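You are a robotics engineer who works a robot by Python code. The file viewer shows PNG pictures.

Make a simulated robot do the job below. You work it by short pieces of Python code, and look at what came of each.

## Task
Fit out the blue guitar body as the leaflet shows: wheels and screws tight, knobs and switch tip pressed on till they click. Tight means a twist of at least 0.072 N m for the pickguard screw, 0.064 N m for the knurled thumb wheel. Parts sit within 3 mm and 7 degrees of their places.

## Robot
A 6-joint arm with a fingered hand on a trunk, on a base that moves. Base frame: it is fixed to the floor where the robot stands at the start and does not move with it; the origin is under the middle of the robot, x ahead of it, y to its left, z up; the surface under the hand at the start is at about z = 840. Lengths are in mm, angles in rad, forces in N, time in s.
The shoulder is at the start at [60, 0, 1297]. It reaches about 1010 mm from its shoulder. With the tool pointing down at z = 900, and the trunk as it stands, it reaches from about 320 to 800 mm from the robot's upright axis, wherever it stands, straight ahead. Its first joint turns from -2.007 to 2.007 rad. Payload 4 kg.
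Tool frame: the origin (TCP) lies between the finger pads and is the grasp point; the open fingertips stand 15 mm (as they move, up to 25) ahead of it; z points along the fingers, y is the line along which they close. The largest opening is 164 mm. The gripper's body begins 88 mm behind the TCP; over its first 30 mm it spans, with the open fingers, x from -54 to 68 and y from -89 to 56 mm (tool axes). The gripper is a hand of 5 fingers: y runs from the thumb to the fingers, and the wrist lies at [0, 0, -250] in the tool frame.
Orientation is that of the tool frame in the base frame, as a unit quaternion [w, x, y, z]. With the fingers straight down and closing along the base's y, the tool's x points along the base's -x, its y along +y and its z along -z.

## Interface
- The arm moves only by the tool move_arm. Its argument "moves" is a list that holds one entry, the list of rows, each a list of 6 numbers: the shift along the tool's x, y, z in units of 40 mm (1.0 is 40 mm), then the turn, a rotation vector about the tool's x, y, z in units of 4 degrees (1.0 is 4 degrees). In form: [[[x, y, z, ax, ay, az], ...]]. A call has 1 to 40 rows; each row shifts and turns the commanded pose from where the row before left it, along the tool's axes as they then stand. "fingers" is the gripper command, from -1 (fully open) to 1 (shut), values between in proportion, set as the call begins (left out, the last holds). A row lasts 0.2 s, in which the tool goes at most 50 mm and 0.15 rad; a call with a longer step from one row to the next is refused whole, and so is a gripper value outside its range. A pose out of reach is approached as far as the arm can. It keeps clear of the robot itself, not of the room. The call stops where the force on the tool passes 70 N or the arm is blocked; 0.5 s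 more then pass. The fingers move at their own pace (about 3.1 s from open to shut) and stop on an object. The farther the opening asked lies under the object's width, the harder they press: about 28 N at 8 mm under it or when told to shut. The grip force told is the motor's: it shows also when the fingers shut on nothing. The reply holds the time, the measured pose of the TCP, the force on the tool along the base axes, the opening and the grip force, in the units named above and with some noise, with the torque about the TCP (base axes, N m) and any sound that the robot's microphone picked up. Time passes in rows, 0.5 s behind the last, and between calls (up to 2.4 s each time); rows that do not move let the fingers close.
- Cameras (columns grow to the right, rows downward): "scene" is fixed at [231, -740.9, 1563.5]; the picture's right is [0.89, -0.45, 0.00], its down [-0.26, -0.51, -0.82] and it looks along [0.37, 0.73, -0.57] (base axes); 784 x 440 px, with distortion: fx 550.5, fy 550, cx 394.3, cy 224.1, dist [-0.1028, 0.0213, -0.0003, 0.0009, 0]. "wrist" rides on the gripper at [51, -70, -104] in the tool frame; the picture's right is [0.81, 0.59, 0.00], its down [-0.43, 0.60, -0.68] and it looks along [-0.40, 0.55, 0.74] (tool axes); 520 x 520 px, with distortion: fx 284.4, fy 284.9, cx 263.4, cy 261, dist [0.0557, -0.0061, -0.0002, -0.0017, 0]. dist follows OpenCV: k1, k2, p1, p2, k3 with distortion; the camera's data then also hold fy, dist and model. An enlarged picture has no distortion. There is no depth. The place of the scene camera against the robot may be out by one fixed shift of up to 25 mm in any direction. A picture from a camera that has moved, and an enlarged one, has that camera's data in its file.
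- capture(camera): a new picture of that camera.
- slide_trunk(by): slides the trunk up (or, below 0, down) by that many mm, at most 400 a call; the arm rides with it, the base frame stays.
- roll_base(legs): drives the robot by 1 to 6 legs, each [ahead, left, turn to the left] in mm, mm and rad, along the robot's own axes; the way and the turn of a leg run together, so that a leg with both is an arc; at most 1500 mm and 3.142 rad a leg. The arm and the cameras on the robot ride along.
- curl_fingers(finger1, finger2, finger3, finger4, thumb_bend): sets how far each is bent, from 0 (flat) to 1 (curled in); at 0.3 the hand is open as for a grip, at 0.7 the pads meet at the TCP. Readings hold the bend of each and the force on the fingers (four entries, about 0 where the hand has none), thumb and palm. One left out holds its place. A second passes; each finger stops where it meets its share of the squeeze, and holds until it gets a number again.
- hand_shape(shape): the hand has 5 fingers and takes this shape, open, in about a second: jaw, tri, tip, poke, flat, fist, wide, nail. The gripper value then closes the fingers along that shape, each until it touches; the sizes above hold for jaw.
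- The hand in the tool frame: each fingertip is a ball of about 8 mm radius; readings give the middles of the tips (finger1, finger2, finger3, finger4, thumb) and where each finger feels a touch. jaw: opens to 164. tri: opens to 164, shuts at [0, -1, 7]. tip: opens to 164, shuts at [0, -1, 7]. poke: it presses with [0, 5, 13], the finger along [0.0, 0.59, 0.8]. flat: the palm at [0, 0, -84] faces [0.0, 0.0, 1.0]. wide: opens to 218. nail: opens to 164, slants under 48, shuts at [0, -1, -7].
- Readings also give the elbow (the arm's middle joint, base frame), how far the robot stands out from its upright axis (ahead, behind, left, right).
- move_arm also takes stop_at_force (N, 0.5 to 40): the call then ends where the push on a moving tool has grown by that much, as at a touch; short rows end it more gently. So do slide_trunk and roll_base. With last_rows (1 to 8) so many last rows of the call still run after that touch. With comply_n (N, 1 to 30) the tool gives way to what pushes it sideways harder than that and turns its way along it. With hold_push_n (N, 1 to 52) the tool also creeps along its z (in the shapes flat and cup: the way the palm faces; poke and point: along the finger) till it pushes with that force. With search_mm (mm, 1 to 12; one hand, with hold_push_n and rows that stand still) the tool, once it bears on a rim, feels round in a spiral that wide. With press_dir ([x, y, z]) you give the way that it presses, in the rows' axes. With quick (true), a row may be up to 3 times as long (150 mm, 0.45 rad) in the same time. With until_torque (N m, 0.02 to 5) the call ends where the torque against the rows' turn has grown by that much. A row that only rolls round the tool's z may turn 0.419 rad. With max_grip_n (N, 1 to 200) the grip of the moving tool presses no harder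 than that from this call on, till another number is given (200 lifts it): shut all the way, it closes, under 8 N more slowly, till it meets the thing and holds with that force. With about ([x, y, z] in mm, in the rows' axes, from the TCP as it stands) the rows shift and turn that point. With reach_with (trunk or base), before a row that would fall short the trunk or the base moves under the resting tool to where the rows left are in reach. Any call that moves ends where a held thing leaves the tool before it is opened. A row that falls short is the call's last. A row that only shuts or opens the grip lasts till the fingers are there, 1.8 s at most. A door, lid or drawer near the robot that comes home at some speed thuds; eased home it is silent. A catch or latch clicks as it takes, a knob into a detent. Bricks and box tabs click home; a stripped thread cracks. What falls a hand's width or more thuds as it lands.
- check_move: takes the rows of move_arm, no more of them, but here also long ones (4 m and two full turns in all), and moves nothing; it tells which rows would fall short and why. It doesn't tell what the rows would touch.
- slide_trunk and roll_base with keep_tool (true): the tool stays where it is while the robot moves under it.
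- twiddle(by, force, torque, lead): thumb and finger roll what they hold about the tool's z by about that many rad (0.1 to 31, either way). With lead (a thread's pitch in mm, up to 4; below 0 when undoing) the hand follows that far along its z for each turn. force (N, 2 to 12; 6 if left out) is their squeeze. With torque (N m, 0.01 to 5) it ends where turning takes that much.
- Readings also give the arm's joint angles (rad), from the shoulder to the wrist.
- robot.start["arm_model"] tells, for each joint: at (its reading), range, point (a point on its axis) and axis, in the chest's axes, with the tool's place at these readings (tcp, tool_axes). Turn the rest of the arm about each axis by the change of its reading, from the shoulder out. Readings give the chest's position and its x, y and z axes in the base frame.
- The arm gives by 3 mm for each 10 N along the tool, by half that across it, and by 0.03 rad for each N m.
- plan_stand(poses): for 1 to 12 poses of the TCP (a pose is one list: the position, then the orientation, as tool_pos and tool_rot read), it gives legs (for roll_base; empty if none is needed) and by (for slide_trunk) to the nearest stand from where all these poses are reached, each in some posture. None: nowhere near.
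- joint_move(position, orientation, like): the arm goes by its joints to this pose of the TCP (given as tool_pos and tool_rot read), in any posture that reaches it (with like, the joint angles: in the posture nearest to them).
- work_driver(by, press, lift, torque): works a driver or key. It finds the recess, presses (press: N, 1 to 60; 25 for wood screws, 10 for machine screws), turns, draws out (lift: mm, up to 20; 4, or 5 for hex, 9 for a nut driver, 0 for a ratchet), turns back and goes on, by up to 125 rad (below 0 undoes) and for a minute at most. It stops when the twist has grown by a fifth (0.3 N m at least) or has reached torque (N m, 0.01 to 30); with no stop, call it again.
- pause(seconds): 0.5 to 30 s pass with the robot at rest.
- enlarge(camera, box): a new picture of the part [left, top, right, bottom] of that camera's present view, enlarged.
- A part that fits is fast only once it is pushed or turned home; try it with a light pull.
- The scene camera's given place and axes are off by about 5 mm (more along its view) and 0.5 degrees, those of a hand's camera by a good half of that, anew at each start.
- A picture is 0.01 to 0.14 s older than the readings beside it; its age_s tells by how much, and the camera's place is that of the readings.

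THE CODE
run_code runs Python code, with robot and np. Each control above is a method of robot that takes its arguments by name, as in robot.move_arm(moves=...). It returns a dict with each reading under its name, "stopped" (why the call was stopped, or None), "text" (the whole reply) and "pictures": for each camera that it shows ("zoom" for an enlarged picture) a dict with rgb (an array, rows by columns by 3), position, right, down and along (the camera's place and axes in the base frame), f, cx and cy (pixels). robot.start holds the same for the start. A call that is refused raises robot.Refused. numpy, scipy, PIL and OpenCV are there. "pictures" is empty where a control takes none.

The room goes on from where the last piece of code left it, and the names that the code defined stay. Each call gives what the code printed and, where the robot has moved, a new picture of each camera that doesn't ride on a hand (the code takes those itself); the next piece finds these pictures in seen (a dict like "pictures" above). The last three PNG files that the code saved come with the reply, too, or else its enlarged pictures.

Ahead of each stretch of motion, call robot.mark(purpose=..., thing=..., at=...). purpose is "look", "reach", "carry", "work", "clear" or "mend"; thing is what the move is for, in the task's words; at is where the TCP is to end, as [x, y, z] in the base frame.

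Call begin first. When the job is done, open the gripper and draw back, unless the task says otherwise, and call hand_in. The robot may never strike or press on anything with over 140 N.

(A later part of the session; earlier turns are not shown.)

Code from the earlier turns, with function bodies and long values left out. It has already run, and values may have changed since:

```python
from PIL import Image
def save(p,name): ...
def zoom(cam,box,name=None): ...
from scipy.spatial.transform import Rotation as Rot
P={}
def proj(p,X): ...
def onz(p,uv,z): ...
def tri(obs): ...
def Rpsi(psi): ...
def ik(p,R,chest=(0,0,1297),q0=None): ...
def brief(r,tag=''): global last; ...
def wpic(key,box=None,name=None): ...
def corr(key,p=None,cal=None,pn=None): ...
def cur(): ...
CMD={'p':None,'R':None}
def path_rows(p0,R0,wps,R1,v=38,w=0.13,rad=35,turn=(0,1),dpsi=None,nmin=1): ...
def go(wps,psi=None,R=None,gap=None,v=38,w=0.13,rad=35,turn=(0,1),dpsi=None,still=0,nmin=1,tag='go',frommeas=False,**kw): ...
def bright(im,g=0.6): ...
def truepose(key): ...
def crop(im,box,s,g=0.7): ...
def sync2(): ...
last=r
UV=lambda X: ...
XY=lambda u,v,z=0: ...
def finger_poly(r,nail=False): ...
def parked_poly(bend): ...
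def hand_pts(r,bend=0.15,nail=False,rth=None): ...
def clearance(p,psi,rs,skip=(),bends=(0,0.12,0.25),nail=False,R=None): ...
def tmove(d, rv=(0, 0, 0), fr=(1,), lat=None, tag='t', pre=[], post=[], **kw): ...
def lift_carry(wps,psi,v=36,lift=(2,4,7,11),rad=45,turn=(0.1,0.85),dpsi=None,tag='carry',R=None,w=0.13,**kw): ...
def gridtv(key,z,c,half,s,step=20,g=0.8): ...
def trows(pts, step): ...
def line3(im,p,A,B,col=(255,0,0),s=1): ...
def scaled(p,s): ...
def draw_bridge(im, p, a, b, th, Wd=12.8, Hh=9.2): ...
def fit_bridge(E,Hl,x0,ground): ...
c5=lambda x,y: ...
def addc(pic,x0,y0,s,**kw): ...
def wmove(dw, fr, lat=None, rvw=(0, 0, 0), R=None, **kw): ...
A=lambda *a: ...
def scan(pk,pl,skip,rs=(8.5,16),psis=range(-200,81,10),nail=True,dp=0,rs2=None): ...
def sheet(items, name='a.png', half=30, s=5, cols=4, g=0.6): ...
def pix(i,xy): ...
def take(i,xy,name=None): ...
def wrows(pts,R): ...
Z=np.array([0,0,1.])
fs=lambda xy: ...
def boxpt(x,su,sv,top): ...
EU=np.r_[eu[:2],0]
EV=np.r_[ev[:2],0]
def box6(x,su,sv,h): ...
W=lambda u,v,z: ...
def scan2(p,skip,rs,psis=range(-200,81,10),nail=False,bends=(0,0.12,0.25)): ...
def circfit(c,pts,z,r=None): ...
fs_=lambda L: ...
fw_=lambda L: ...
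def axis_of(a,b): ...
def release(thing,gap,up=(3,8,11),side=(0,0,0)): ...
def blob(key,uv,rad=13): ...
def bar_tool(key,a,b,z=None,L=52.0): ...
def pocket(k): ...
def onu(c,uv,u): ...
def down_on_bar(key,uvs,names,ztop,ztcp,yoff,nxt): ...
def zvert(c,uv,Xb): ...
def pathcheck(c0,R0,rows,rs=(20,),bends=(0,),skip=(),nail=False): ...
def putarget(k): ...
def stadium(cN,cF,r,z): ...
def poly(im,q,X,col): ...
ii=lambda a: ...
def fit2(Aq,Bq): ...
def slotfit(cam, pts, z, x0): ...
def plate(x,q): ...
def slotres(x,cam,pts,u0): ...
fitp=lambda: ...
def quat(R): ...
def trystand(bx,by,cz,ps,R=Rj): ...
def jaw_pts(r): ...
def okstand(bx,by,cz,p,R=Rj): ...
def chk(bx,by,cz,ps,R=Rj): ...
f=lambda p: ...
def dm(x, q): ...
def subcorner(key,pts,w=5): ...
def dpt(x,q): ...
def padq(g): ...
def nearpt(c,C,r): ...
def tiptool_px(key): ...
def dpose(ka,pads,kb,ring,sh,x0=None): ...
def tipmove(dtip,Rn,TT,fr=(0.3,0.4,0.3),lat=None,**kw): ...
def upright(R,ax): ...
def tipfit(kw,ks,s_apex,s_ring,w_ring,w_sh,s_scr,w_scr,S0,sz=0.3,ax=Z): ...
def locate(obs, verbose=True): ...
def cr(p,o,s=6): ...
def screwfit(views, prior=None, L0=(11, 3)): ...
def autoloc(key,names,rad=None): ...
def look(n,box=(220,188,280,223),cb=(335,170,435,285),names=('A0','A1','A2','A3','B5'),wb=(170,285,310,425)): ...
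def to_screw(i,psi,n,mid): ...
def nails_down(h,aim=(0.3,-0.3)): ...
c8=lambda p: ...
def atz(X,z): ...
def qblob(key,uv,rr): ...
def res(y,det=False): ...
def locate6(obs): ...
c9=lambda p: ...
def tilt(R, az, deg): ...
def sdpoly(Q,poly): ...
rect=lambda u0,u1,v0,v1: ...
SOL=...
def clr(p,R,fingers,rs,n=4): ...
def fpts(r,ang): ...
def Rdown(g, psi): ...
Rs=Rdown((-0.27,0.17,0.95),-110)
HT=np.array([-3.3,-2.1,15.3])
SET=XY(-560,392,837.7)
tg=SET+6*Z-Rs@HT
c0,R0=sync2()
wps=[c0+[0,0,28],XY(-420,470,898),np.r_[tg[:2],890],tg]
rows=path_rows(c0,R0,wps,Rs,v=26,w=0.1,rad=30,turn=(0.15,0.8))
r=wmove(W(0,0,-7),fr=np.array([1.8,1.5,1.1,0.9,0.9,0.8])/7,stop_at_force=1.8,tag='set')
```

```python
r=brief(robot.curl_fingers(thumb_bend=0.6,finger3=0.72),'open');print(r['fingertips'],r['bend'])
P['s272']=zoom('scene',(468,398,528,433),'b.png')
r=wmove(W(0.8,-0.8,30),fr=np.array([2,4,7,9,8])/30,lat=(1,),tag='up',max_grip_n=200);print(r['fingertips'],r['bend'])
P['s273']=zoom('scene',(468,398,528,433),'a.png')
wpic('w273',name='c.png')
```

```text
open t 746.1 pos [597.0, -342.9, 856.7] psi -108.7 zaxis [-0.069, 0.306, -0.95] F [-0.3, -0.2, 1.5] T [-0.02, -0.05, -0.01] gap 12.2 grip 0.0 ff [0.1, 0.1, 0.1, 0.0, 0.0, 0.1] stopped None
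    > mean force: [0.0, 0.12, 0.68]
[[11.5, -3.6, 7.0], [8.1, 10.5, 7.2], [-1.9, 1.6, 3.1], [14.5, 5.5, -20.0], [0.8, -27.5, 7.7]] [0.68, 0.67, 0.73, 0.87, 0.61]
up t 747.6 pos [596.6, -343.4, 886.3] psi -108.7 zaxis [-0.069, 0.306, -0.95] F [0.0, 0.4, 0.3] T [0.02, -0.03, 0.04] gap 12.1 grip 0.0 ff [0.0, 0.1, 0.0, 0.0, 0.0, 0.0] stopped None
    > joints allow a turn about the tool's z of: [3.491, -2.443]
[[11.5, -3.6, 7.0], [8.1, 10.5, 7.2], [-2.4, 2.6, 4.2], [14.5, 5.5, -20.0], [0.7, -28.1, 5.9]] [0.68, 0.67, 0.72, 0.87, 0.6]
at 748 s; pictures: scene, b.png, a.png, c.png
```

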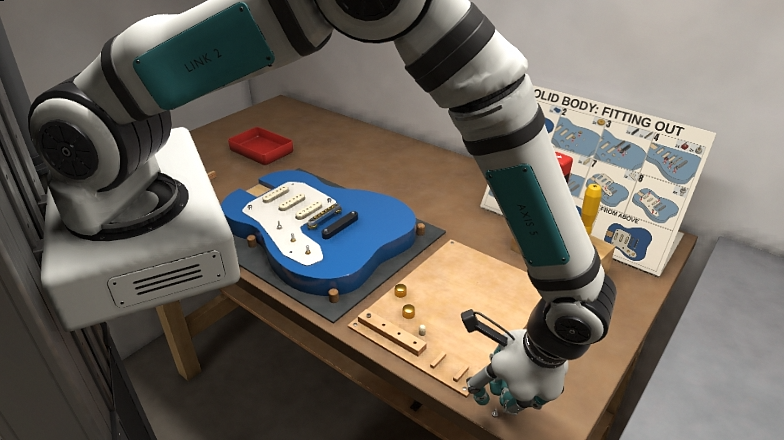

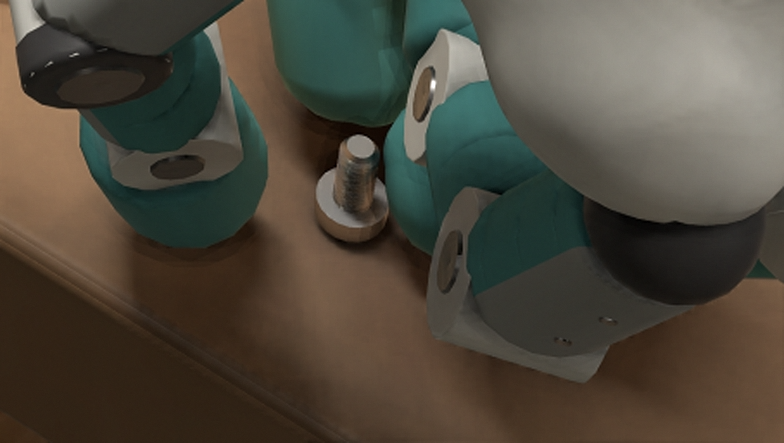

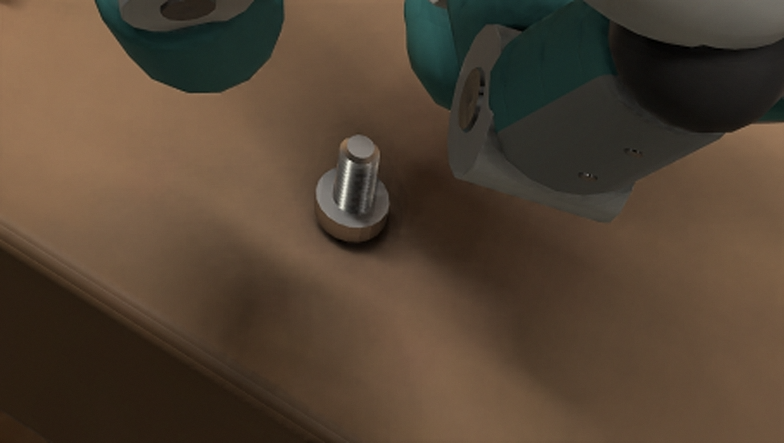

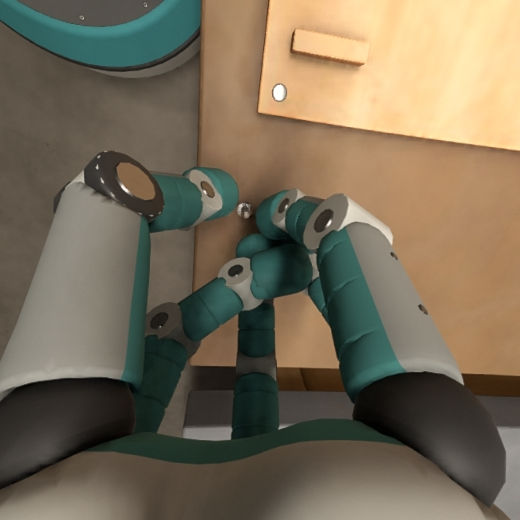

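```python
cs=corr('s273');SI=onz(cs,np.array((360,148.)),852.4);print(UV(SI),UV(onz(cs,np.array((352,199.)),842.2)))
print('edge',[np.round(UV(onz(cs,np.array(p,float),837.7)),1).tolist() for p in((0,222),(170,325),(340,430))])
R2=tilt(Rpsi(-208.9),270,70);print(UV(R2[:,2]))
dn=np.array([np.sin(np.radians(-36)),np.cos(np.radians(-36)),0]);M2=dn*3.3+[0,0,6.9]
def hand_all(rr):
    Xs=[];Rs_=[];N=[]
    for nm,ang in(('f1',108),('f2',36),('f3',-36),('f4',-108),('th',180)):
        r_=rr[nm]
        if r_>100:
            pl=parked_poly(0);q=np.vstack([np.linspace(pl[i],pl[i+1],9) for i in range(3)]);a=np.radians(ang);X=np.c_[q[:,0]*np.sin(a),q[:,0]*np.cos(a),q[:,1]];rad=np.full(27,11.)
        else: X,rad=fpts(r_,ang)
        Xs.append(X);Rs_.append(rad);N+=[nm]*len(X)
    ring=np.array([[56*np.cos(a),56*np.sin(a),z] for a in np.linspace(0,6.28,12) for z in(-92,-135)]);Xs+=[ring,np.array([[51,-70,-110.]])];Rs_+=[np.full(len(ring),5.),[22.]];N+=['palm']*len(ring)+['cam']
    return np.vstack(Xs),np.concatenate(Rs_),N
SOL['bars']=(rect(-481,-424,403,431),853.)
def clrall(p,R,rr,n=3):
    X,rad,N=hand_all(rr);Wp=X@R.T+p;Q=np.c_[Wp@EU,Wp@EV];out={}
    for on,(poly,zt) in SOL.items():
        d=np.hypot(sdpoly(Q,poly),np.maximum(0,Wp[:,2]-zt))-rad
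        for nm in set(N):
            out[(nm,on)]=round(float(d[[i for i,x in enumerate(N) if x==nm]].min()),1)
    return sorted([k+(v,) for k,v in out.items()],key=lambda x:x[2])[:n]
RR={'f1':118,'f3':118,'th':118,'f2':10,'f4':10}
S3=UV(SI);pre=XY(S3[0],S3[1]-18,850.0)-R2@M2
print(clrall(pre,R2,RR),clrall(XY(S3[0],S3[1]+8,847.3)-R2@M2,R2,dict(RR,f2=16,f4=16),5))
c0,R0=sync2()
wps=[XY(S3[0],S3[1]-15,960),XY(S3[0],S3[1]-45,940),pre+W(0,-12,25),pre]
rows=path_rows(c0,R0,wps,R2,v=24,w=0.12,rad=30,turn=(0.12,0.72));print(len(rows),robot.check_move(moves=[rows])['text'][:300])
pp,RRm=c0.copy(),R0.copy();q=np.array(last['joint angles']);ch=np.array(last['chest position'])
for i,rw in enumerate(rows):
    pp=pp+RRm@np.array(rw[:3])*40;RRm=RRm@Rot.from_rotvec(np.radians(np.array(rw[3:])*4)).as_matrix();q,e=ik(pp,RRm,ch,q)
    if i%2==0 or i==len(rows)-1: print(i,np.round(UV(pp)),np.round(q,2),clrall(pp,RRm,RR,1),clrall(pp,RRm,dict(RR,f1=80,f3=80,th=80),1))
```

```text
[-555.74  389.46  852.4 ] [-555.73  389.52  842.2 ]
edge [[-521.6, 362.4, 837.7], [-546.0, 362.8, 837.7], [-569.8, 363.0, 837.7]]
[ 0.    0.94 -0.34]
[('f4', 'table', 4.7), ('f2', 'table', 4.7), ('f3', 'table', 34.7)] [('f4', 'table', 0.3), ('f2', 'table', 0.3), ('f3', 'table', 8.7), ('f4', 'tray', 16.9), ('f4', 'bars', 42.4)]
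21 every row is in reach
fingertips at the last pose, as now bent (base frame): [[580.0, -350.0, 864.0], [578.0, -357.0, 850.0], [570.0, -345.0, 852.0], [558.0, -369.0, 868.0], [573.0, -327.0, 876.0]]
0 [-563.  392.  891.] [ 0.64  0.97  0.    1.68  0.3   0.75 -0.54] [('f3', 'table', 17.9)] [('f3', 'table', 14.8)]
2 [-560.  387.  914.] [ 0.69  0.93  0.    1.71  0.39  0.8  -0.55] [('f3', 'table', 34.7)] [('f3', 'table', 33.8)]
4 [-559.  383.  928.] [ 0.76  0.93  0.    1.73  0.55  0.88 -0.57] [('f3', 'table', 35.9)] [('f3', 'table', 40.1)]
6 [-558.  379.  941.] [ 0.84  0.92  0.    1.75  0.7   0.95 -0.57] [('f3', 'table', 37.4)] [('f3', 'table', 46.1)]
8 [-556.  370.  952.] [ 0.92  0.92 -0.    1.8   0.85  1.   -0.57] [('f3', 'table', 44.6)] [('f3', 'table', 50.9)]
10 [-556.  358.  949.] [ 1.    0.96 -0.    1.83  0.99  1.05 -0.58] [('f3', 'table', 51.6)] [('f3', 'table', 47.6)]
12 [-556.  350.  937.] [ 1.07  1.03 -0.    1.86  1.14  1.09 -0.59] [('f3', 'table', 57.3)] [('f3', 'table', 39.8)]
14 [-556.  348.  923.] [ 1.12  1.1  -0.    1.88  1.31  1.14 -0.6 ] [('f3', 'table', 59.3)] [('f3', 'table', 32.1)]
16 [-556.  349.  909.] [ 1.14  1.17  0.    1.91  1.48  1.2  -0.61] [('f3', 'table', 54.0)] [('f3', 'table', 26.3)]
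18 [-556.  357.  876.] [ 1.13  1.28 -0.    1.86  1.57  1.22 -0.63] [('f4', 'table', 25.2)] [('f3', 'table', 17.0)]
20 [-556.  366.  855.] [ 1.11  1.34 -0.    1.81  1.6   1.22 -0.63] [('f4', 'table', 4.7)] [('f4', 'table', 4.7)]
at 748 s; pictures: scene
```

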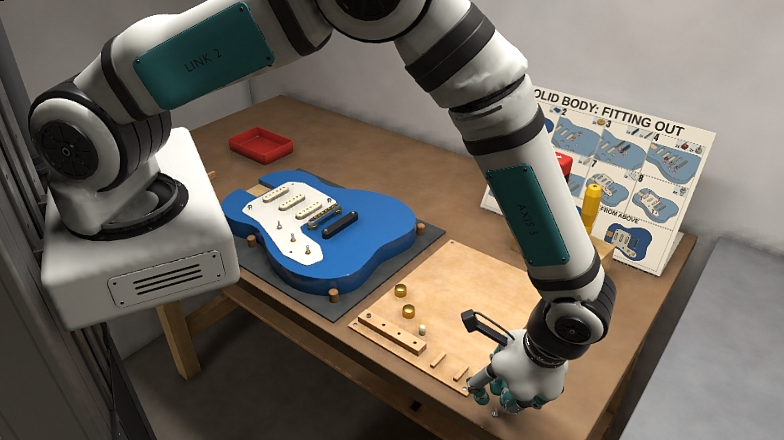

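```python
robot.mark(purpose='mend',thing='pickguard screw',at=[float(a) for a in XY(S3[0],S3[1]+7,847.3)-R2@M2])
r=brief(robot.curl_fingers(finger1=0,finger3=0,thumb_bend=0,finger2=0.688,finger4=0.688),'curl');print(r['fingertips'],r['bend'])
pre=XY(S3[0],S3[1]-24,853.0)-R2@M2
CMD['p']=None;sync2()
r=go([XY(S3[0],S3[1]-15,955),XY(S3[0],S3[1]-50,935),pre+W(0,-18,25),pre+W(0,-12,6)],R=R2,v=20,w=0.1,rad=30,turn=(0.12,0.72),tag='swing');print(r['fingertips'],r['bend'],r['joint angles'])
wpic('w274',name='a.png');wpic('w274_a',(205,130,325,250),'c.png')
P['s274']=zoom('scene',(448,388,538,439),'b.png')
```

```text
curl t 748.9 pos [596.4, -343.3, 886.1] psi -108.7 zaxis [-0.069, 0.306, -0.95] F [0.5, 0.0, 0.5] T [0.0, 0.01, 0.0] gap 91.8 grip 0.0 ff [0.0, 0.0, 0.1, 0.1, 0.0, 0.1] stopped None
    > mean force: [-0.08, -0.36, -0.07]
[[60.6, -20.6, 14.1], [7.4, 9.5, 6.8], [-30.0, 42.0, 15.9], [-10.0, -3.3, 4.2], [0.1, -107.1, -4.0]] [0.42, 0.68, 0.47, 0.7, 0.34]
swing t 754.1 pos [550.9, -356.9, 865.4] psi 179.9 zaxis [0.849, 0.403, -0.342] F [-1.2, 0.9, 0.6] T [-0.02, -0.01, -0.02] gap 123.9 grip 0.0 ff [0.1, 0.0, 0.0, 0.0, 0.0, 0.0] stopped None
    > joints allow a turn about the tool's z of: [3.491, -2.269]
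    err [-0.07 -1.31  0.94]
[[112.1, -35.7, -11.3], [7.4, 9.5, 6.8], [-68.4, 95.3, -9.3], [-11.6, -3.7, 6.3], [-0.5, -118.6, -14.0]] [0.01, 0.68, 0.0, 0.68, 0.0] [1.154, 1.311, 0.0, 1.826, 1.546, 1.223, -0.618]
at 754 s; pictures: scene, a.png, c.png, b.png
```

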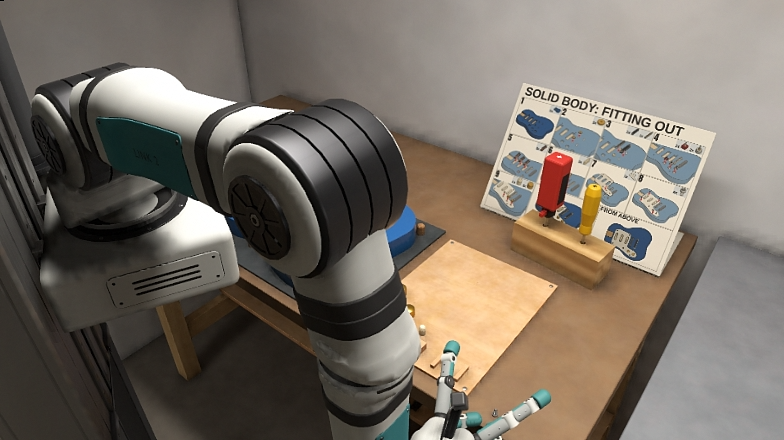

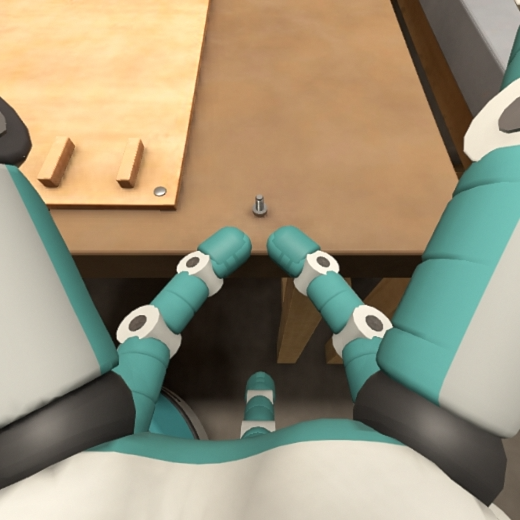

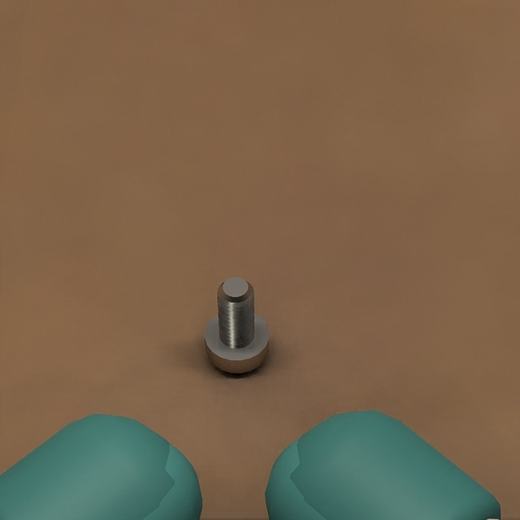

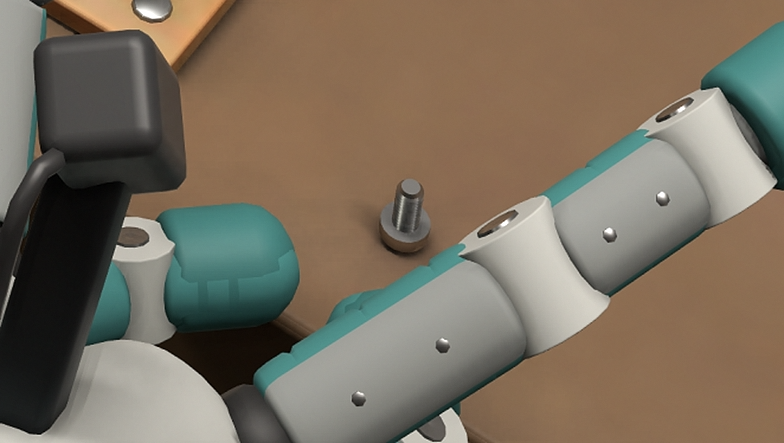

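```python
import inspect
print(last['text'] if 'text' in last else last)
p=wpic('w275',None,'a.png')
wpic('w275_a',(200,240,300,340),'b.png')
P['s275']=zoom('scene',(455,380,555,440),'c.png')
c0,R0=cur()
for n,t in zip(['f1','f2','f3','f4','th'],last['fingertips'] if not isinstance(last['fingertips'],dict) else last['fingertips'].values()):
    print(n,t,UV(c0+R0@np.array(t)))
print(S3,UV(c0+R0@M2))
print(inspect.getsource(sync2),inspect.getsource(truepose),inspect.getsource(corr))
```

```text
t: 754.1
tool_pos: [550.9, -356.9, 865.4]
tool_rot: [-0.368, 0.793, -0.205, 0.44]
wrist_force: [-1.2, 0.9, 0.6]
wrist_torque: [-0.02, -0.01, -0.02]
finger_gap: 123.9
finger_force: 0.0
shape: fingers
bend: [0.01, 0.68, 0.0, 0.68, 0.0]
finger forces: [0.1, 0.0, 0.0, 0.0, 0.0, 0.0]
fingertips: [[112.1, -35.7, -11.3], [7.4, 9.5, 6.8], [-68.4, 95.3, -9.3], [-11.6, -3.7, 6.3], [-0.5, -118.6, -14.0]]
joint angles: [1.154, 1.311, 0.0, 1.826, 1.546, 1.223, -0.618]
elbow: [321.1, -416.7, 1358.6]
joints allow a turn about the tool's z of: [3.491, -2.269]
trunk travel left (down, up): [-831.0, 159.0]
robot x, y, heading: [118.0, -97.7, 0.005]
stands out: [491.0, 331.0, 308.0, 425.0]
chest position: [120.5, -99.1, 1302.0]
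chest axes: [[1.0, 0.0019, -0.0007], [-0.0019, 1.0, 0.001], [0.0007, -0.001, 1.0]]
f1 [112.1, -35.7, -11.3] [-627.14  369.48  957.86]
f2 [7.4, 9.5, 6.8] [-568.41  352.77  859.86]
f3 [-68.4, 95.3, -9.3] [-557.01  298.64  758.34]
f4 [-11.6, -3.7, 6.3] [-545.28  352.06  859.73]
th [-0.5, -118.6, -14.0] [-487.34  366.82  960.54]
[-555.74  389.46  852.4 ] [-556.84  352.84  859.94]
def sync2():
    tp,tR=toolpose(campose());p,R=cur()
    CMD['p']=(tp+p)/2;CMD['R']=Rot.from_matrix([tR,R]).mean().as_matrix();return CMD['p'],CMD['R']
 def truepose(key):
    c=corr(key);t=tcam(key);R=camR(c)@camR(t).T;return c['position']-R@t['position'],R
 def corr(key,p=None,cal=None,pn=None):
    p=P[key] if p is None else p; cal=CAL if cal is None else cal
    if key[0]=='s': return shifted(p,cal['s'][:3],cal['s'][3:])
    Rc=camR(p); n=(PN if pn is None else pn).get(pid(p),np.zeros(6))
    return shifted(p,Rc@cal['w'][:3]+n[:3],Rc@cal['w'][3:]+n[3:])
at 754 s; pictures: a.png, b.png, c.png
```

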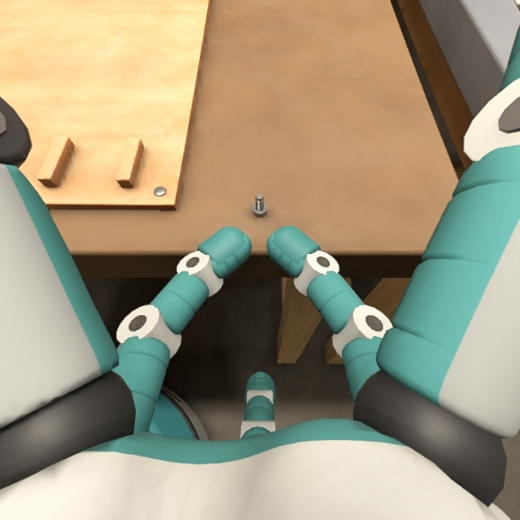

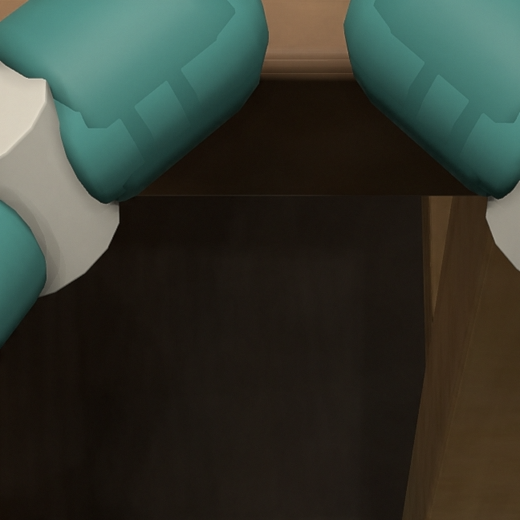

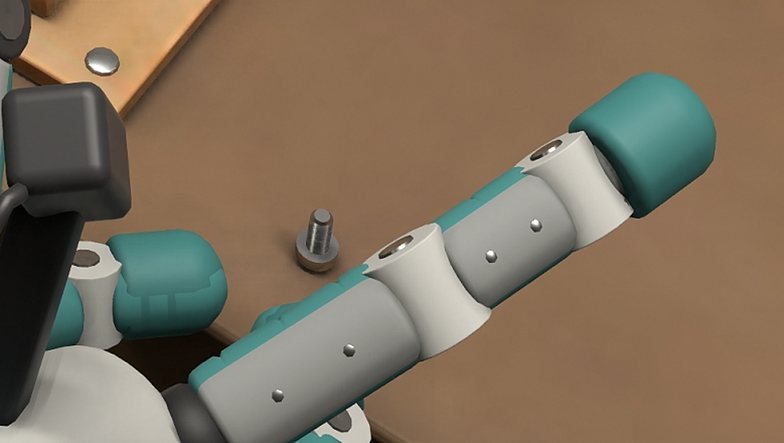

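```python
import math
print({k:(np.round(np.array(v[0]).min(0)).tolist(),np.round(np.array(v[0]).max(0)).tolist(),v[1]) for k,v in SOL.items()})
```

```text
{'body': ([-204.0, 404.0], [-100.0, 560.0], 888.8), 'tray': ([-504.0, 391.0], [-254.0, 725.0], 844.6), 'mat': ([-229.0, 381.0], [260.0, 760.0], 841.7), 'table': ([-682.0, 362.0], [600.0, 1100.0], 837.7), 'block': ([-394.0, 407.0], [-257.0, 433.0], 858.6), 'bars': ([-481.0, 403.0], [-424.0, 431.0], 853.0)}
at 754 s; pictures: none, as the robot has not moved
```

```python
def pair():
    c0,R0=sync2();ft=np.array(last['fingertips']);a,b=c0+R0@ft[1],c0+R0@ft[3]
    print('f2',UV(a),'f4',UV(b),'mid',UV((a+b)/2),'dist %.1f'%np.linalg.norm(a-b),last['bend']);return (a+b)/2
tgt=W(-555.7,389.5-6.5-4,848.8)
robot.mark(purpose='mend',thing='dropped pickguard screw',at=[float(a) for a in tgt-R2@M2])
brief(robot.curl_fingers(finger2=0.703,finger4=0.703),'narrow')
m=pair()
c0,R0=sync2()
print(clrall(c0+tgt-m,R0,dict(f1=120,f2=9,f3=120,f4=9,th=120),5))
wpic('w276',(225,180,295,270),'a.png')
```

```text
narrow t 754.9 pos [550.6, -356.9, 865.7] psi 179.9 zaxis [0.849, 0.403, -0.342] F [0.4, 0.0, -0.2] T [0.02, 0.04, 0.01] gap 123.9 grip 0.1 ff [0.0, 0.1, 0.0, 0.1, 0.0, 0.0] stopped None
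    > mean force: [0.03, -0.07, 0.13]
f2 [-563.85  354.71  859.83] f4 [-548.53  354.33  861.89] mid [-556.19  354.52  860.86] dist 15.5 [0.01, 0.7, 0.0, 0.7, 0.0]
[('f2', 'table', 2.6), ('f4', 'table', 2.7), ('f3', 'table', 27.6), ('f4', 'tray', 33.8), ('f2', 'tray', 53.0)]
at 755 s; pictures: scene, a.png
```

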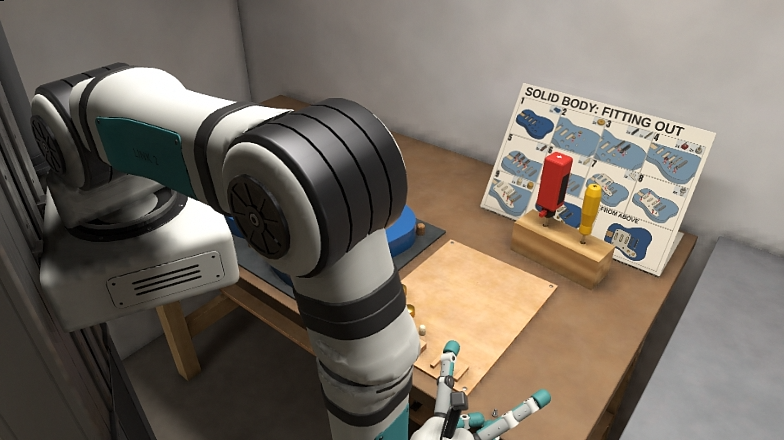

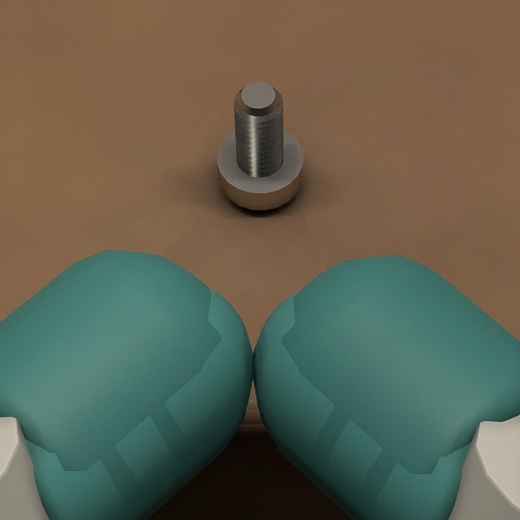

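```python
m=pair();d=W(-556.2,379.0,849.0)-m
c0,R0=sync2()
r=go([c0+d],R=R2,v=9,nmin=4,tag='V to shank',stop_at_force=3)
m=pair()
wpic('w277',(225,195,295,275),'a.png');P['s277']=zoom('scene',(468,398,528,433),'b.png')
```

```text
f2 [-563.85  354.71  859.83] f4 [-548.53  354.33  861.89] mid [-556.19  354.52  860.86] dist 15.5 [0.01, 0.7, 0.0, 0.7, 0.0]
V to shank t 756.8 pos [573.3, -344.7, 854.5] psi -179.8 zaxis [0.853, 0.399, -0.338] F [-0.4, 0.4, 0.1] T [-0.02, -0.03, -0.01] gap 123.9 grip 0.2 ff [0.0, 0.0, 0.0, 0.0, 0.0, 0.0] stopped None
    > joints allow a turn about the tool's z of: [3.491, -2.269]
    err [-0.42  0.28  1.25]
f2 [-562.45  379.99  848.61] f4 [-547.12  379.63  850.57] mid [-554.79  379.81  849.59] dist 15.5 [0.01, 0.7, 0.0, 0.7, 0.0]
at 757 s; pictures: scene, a.png, b.png
```

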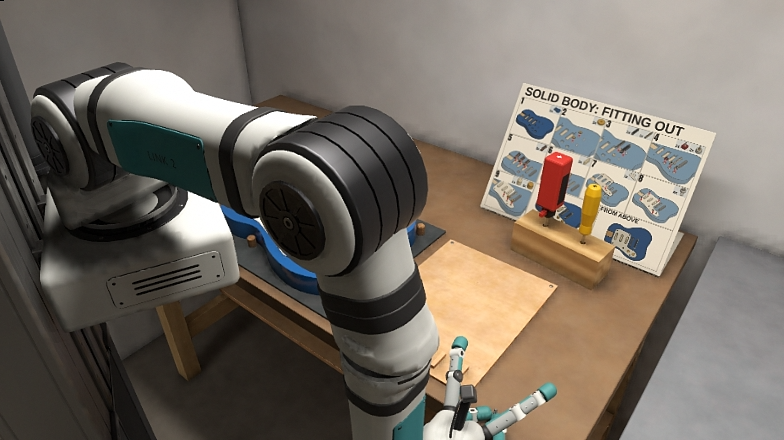

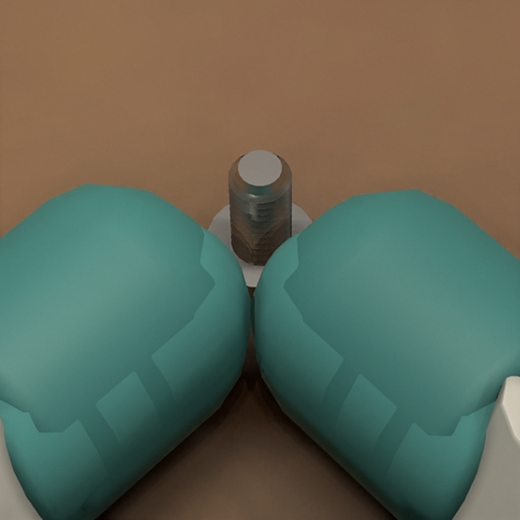

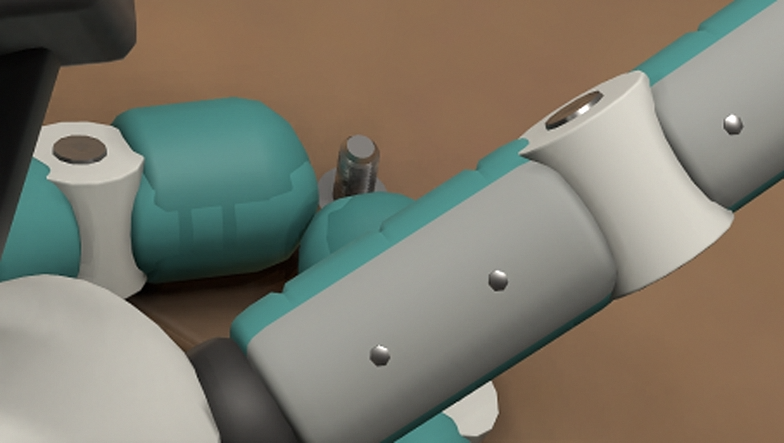

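```python
c0,R0=sync2()
pts=[(-0.3,1.4,-0.2),(-0.6,2.8,0.0),(-0.6,4.2,0.9),(-0.6,5.6,1.8),(-0.6,7.2,2.8),(-0.6,8.8,3.5),(-0.6,10.4,4.1),(-0.6,12.0,4.5),(-0.6,13.4,4.7),(-0.6,14.4,4.8)]
rows=wrows([u*EU+v*EV+z*Z for u,v,z in pts],R0)
robot.mark(purpose='mend',thing='dropped pickguard screw',at=[float(a) for a in c0+14.4*EV+4.8*Z])
CMD['p']=None
r=brief(robot.move_arm(moves=[rows]),'topple')
m=pair()
wpic('w278',(215,170,305,280),'a.png');P['s278']=zoom('scene',(468,390,528,425),'b.png')
```

```text
topple t 758.9 pos [589.0, -338.8, 858.7] psi -179.8 zaxis [0.853, 0.399, -0.338] F [-0.6, -0.4, 0.0] T [-0.01, 0.02, -0.04] gap 123.9 grip 0.2 ff [0.0, 0.2, 0.0, 0.0, 0.0, 0.0] stopped None
    > joints allow a turn about the tool's z of: [3.491, -2.269]
f2 [-563.87  395.38  853.12] f4 [-548.53  395.03  855.08] mid [-556.2  395.2  854.1] dist 15.5 [0.01, 0.7, 0.0, 0.7, 0.0]
at 759 s; pictures: scene, a.png, b.png
```

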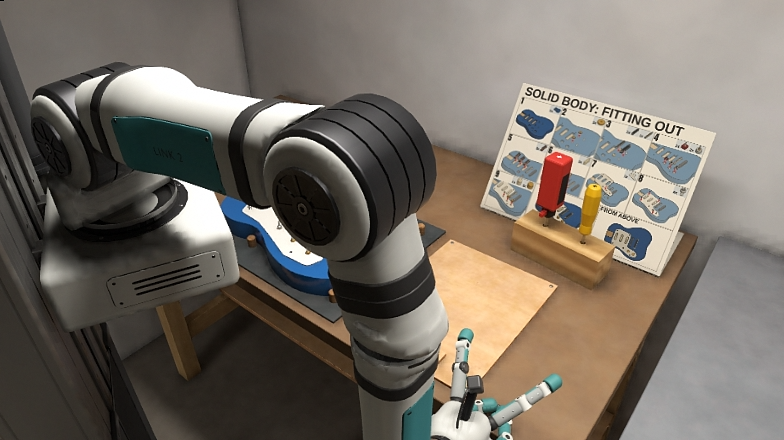

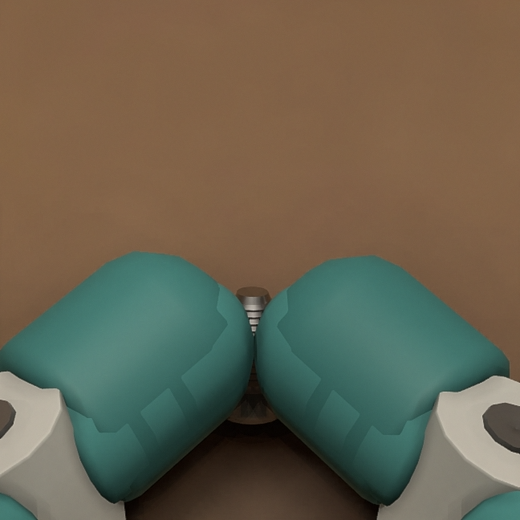

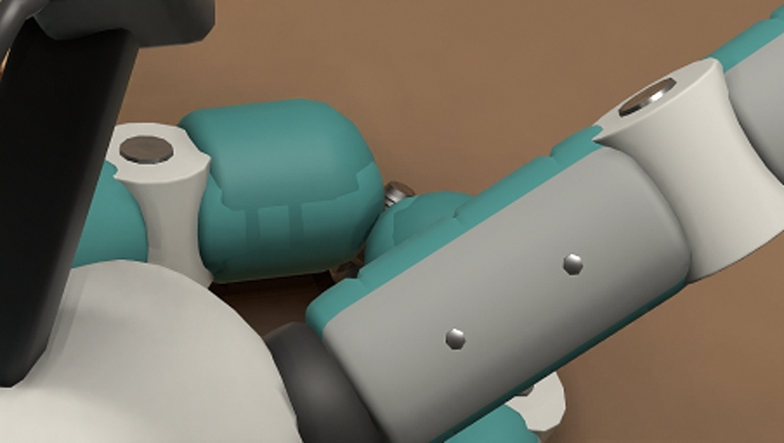

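```python
brief(robot.curl_fingers(finger2=0.668,finger4=0.668),'part')
m=pair()
wpic('w279',(225,205,295,275),'a.png');P['s279']=zoom('scene',(474,396,514,420),'b.png')
```

```text
part t 759.8 pos [588.9, -339.0, 858.7] psi -179.8 zaxis [0.853, 0.399, -0.338] F [-0.1, -0.5, -0.6] T [0.01, 0.01, -0.01] gap 123.9 grip 0.0 ff [0.0, 0.0, 0.1, 0.0, 0.0, 0.1] stopped None
    > mean force: [-0.18, -0.15, -0.2]
f2 [-571.17  394.59  850.9 ] f4 [-540.29  393.04  851.27] mid [-555.73  393.82  851.09] dist 30.9 [0.01, 0.66, 0.0, 0.66, 0.0]
at 760 s; pictures: scene, a.png, b.png
```

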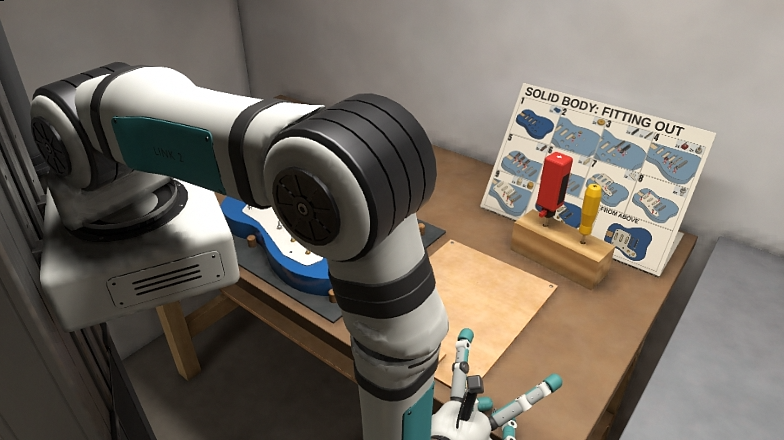

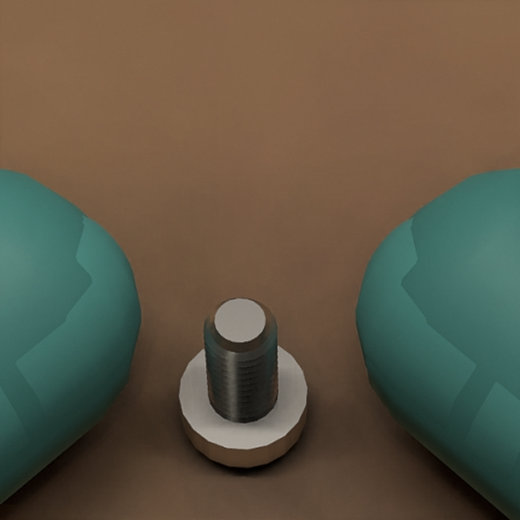

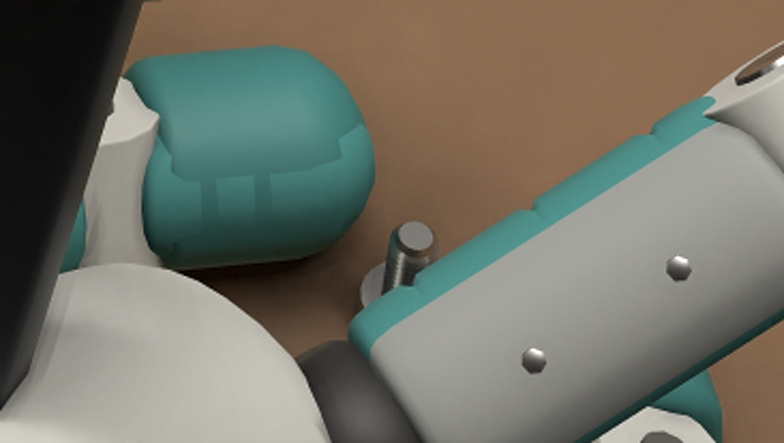

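```python
X,res=tri([(corr('w279'),(240,320)),(corr('s279'),(415,239))]);print(UV(X),res)
print('scene on z',UV(onz(corr('s279'),(415,239),852.4)),UV(onz(corr('s277'),(360,149),852.4)),'wrist',UV(onz(corr('w279'),(240,320),852.4)),UV(onz(corr('w277'),(260,167),852.4)))
X,res=tri([(corr('w278'),(253,291)),(corr('s278'),(402,187))]);print('tilted tip',UV(X),res)
save(crop(P['w278'],(200,260,310,440),4) if False else P['w278'],'a.png')
from PIL import Image
im=Image.fromarray(P['w278']['rgb'][260:450,190:320]).resize((520,760),Image.LANCZOS);im.save('a.png')
im=Image.fromarray(P['s278']['rgb'][150:310,290:450]).resize((640,640),Image.LANCZOS);im.save('b.png')
```

```text
[-554.83  392.05  850.88] [0.58 0.58]
scene on z [-555.14  390.31  852.4 ] [-555.81  389.33  852.4 ] wrist [-555.1   391.78  852.4 ] [-554.82  390.93  852.4 ]
tilted tip [-555.48  400.45  853.22] [0.55 0.55]
at 760 s; pictures: a.png, b.png
```

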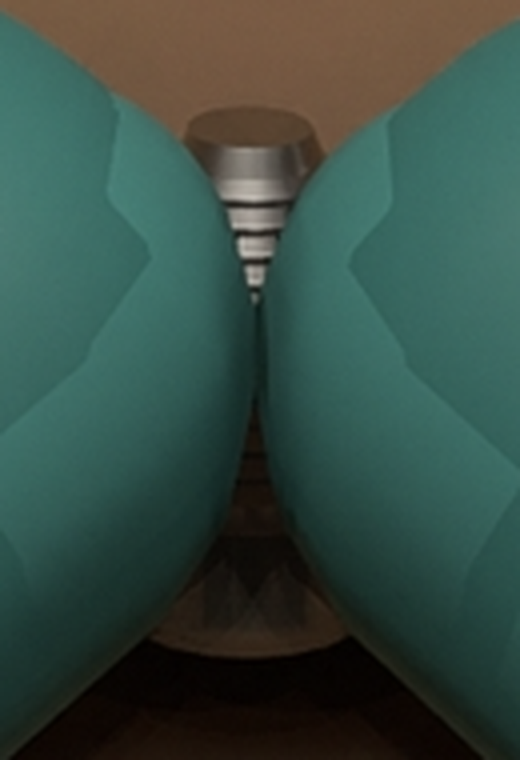

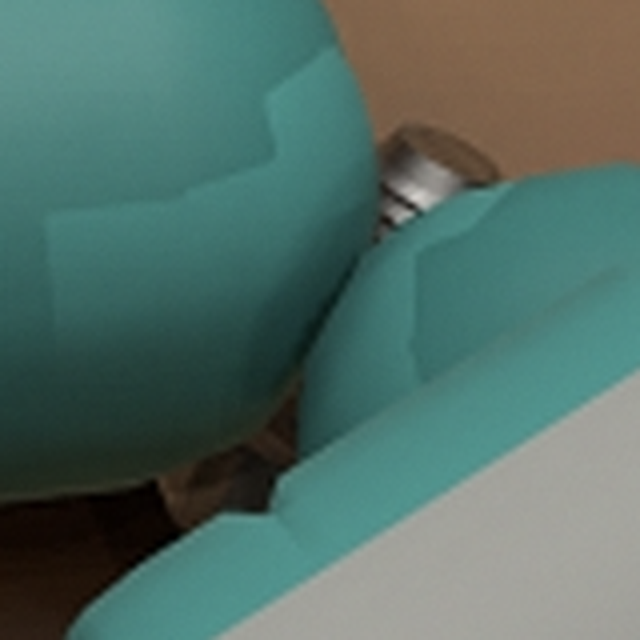

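```python
c0,R0=sync2()
robot.mark(purpose='mend',thing='dropped pickguard screw',at=[float(a) for a in c0-16*EV])
r=go([c0-16*EV+0.3*EU],R=R2,v=8,nmin=3,tag='back')
brief(robot.curl_fingers(finger2=0.703,finger4=0.703),'narrow')
m=pair()
wpic('w280',(225,195,295,275),'a.png')
```

```text
back t 761.1 pos [572.9, -345.1, 859.9] psi -180.0 zaxis [0.851, 0.398, -0.343] F [-0.8, 0.1, -0.4] T [0.0, -0.03, 0.01] gap 123.9 grip 0.0 ff [0.0, 0.0, 0.1, 0.0, 0.1, 0.0] stopped None
    > joints allow a turn about the tool's z of: [3.491, -2.269]
    err [-0.7  -0.36  1.57]
narrow t 762.0 pos [573.0, -345.1, 860.0] psi -180.0 zaxis [0.851, 0.398, -0.343] F [0.1, 0.4, 0.2] T [-0.02, 0.01, 0.05] gap 123.9 grip 0.0 ff [0.1, 0.0, 0.0, 0.0, 0.1, 0.0] stopped None
    > mean force: [0.02, -0.11, 0.12]
f2 [-562.5   377.4   855.48] f4 [-544.84  377.93  854.84] mid [-553.67  377.66  855.16] dist 17.7 [0.01, 0.7, 0.0, 0.7, 0.0]
at 762 s; pictures: scene, a.png
```

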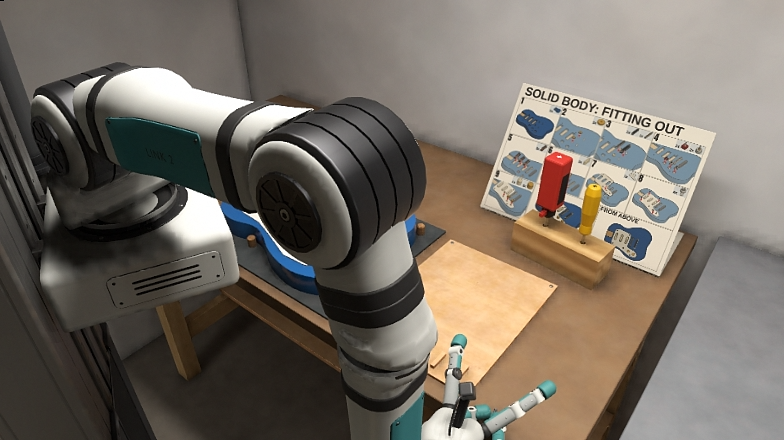

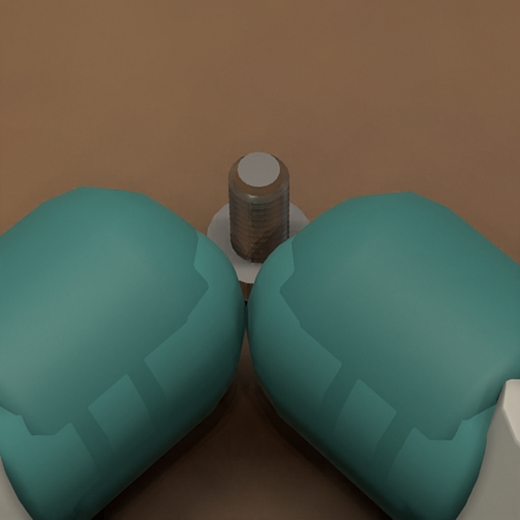

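```python
c0,R0=sync2()
pts=[(-0.5,0.6,-2.5),(-0.9,1.6,-5.0),(-0.9,2.9,-5.8),(-0.9,4.2,-5.6)]
for a in np.arange(6,73,6):
    t=np.radians(-44+a);pts.append((-0.9,4.2+11.5+16.5*np.sin(t),-5.6-11.9+16.5*np.cos(t)))
print(np.round(pts,1))
rows=wrows([u*EU+v*EV+z*Z for u,v,z in pts],R0)
robot.mark(purpose='mend',thing='dropped pickguard screw',at=[float(a) for a in c0+pts[-1][1]*EV+pts[-1][2]*Z])
CMD['p']=None
r=brief(robot.move_arm(moves=[rows]),'topple')
m=pair()
wpic('w281',(215,190,305,300),'a.png');P['s281']=zoom('scene',(468,390,528,425),'b.png')
```

```text
[[-0.5  0.6 -2.5]
 [-0.9  1.6 -5. ]
 [-0.9  2.9 -5.8]
 [-0.9  4.2 -5.6]
 [-0.9  5.5 -4.5]
 [-0.9  7.  -3.5]
 [-0.9  8.5 -2.7]
 [-0.9 10.1 -2. ]
 [-0.9 11.7 -1.5]
 [-0.9 13.4 -1.2]
 [-0.9 15.1 -1. ]
 [-0.9 16.9 -1. ]
 [-0.9 18.6 -1.3]
 [-0.9 20.2 -1.6]
 [-0.9 21.9 -2.2]
 [-0.9 23.4 -2.9]]
topple t 765.7 pos [595.2, -336.3, 856.1] psi -180.0 zaxis [0.851, 0.398, -0.343] F [-0.6, -0.7, -0.6] T [-0.01, 0.04, 0.03] gap 123.9 grip 0.1 ff [0.0, 0.0, 0.0, 0.1, 0.1, 0.0] stopped None
    > joints allow a turn about the tool's z of: [3.491, -2.269]
f2 [-563.24  402.24  850.59] f4 [-549.04  402.74  850.15] mid [-556.14  402.49  850.37] dist 14.2 [0.01, 0.69, 0.0, 0.7, 0.0]
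at 766 s; pictures: scene, a.png, b.png
```

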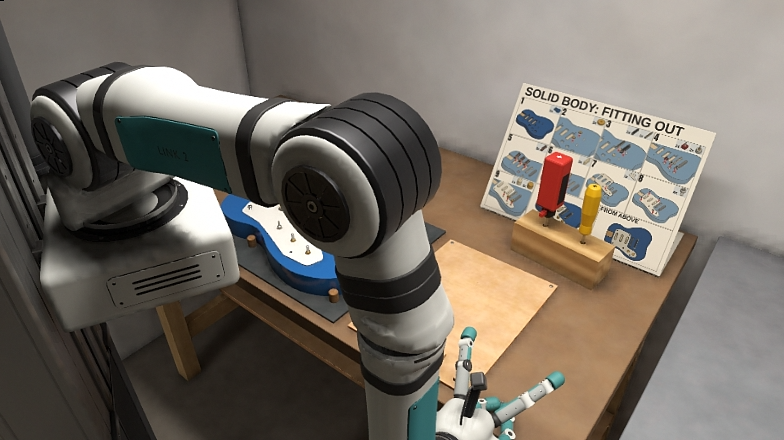

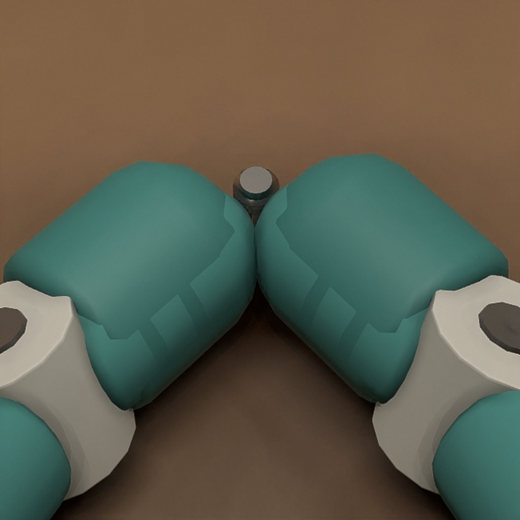

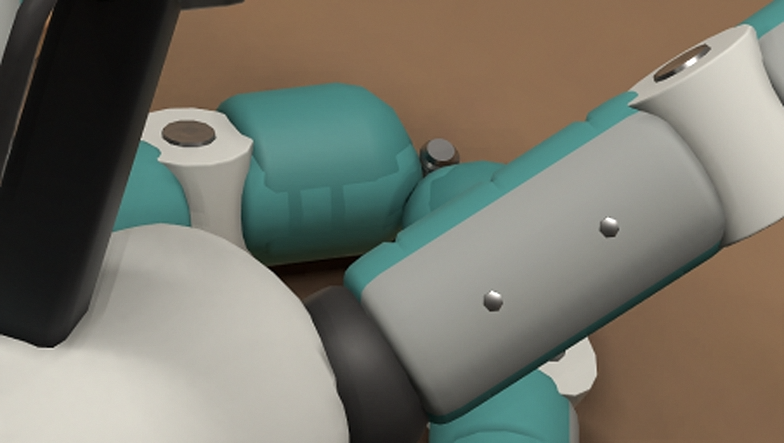

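```python
wpic('w282',None,'a.png');save(bright(P['w275'],2.0) if False else P['w275'],'c.png')
im=P['w275']['rgb'][230:460,160:390].astype(float);im=np.clip((im/255)**0.5*255,0,255).astype(np.uint8);Image.fromarray(im).resize((690,690),Image.LANCZOS).save('c.png')
im=P['w282']['rgb'][260:490,160:390].astype(float);im=np.clip((im/255)**0.5*255,0,255).astype(np.uint8);Image.fromarray(im).resize((690,690),Image.LANCZOS).save('b.png')
c0,R0=sync2();print(UV(c0+R0@np.array(last['fingertips'][2])))
```

```text
[-557.14  347.81  748.3 ]
at 766 s; pictures: a.png, c.png, b.png
```

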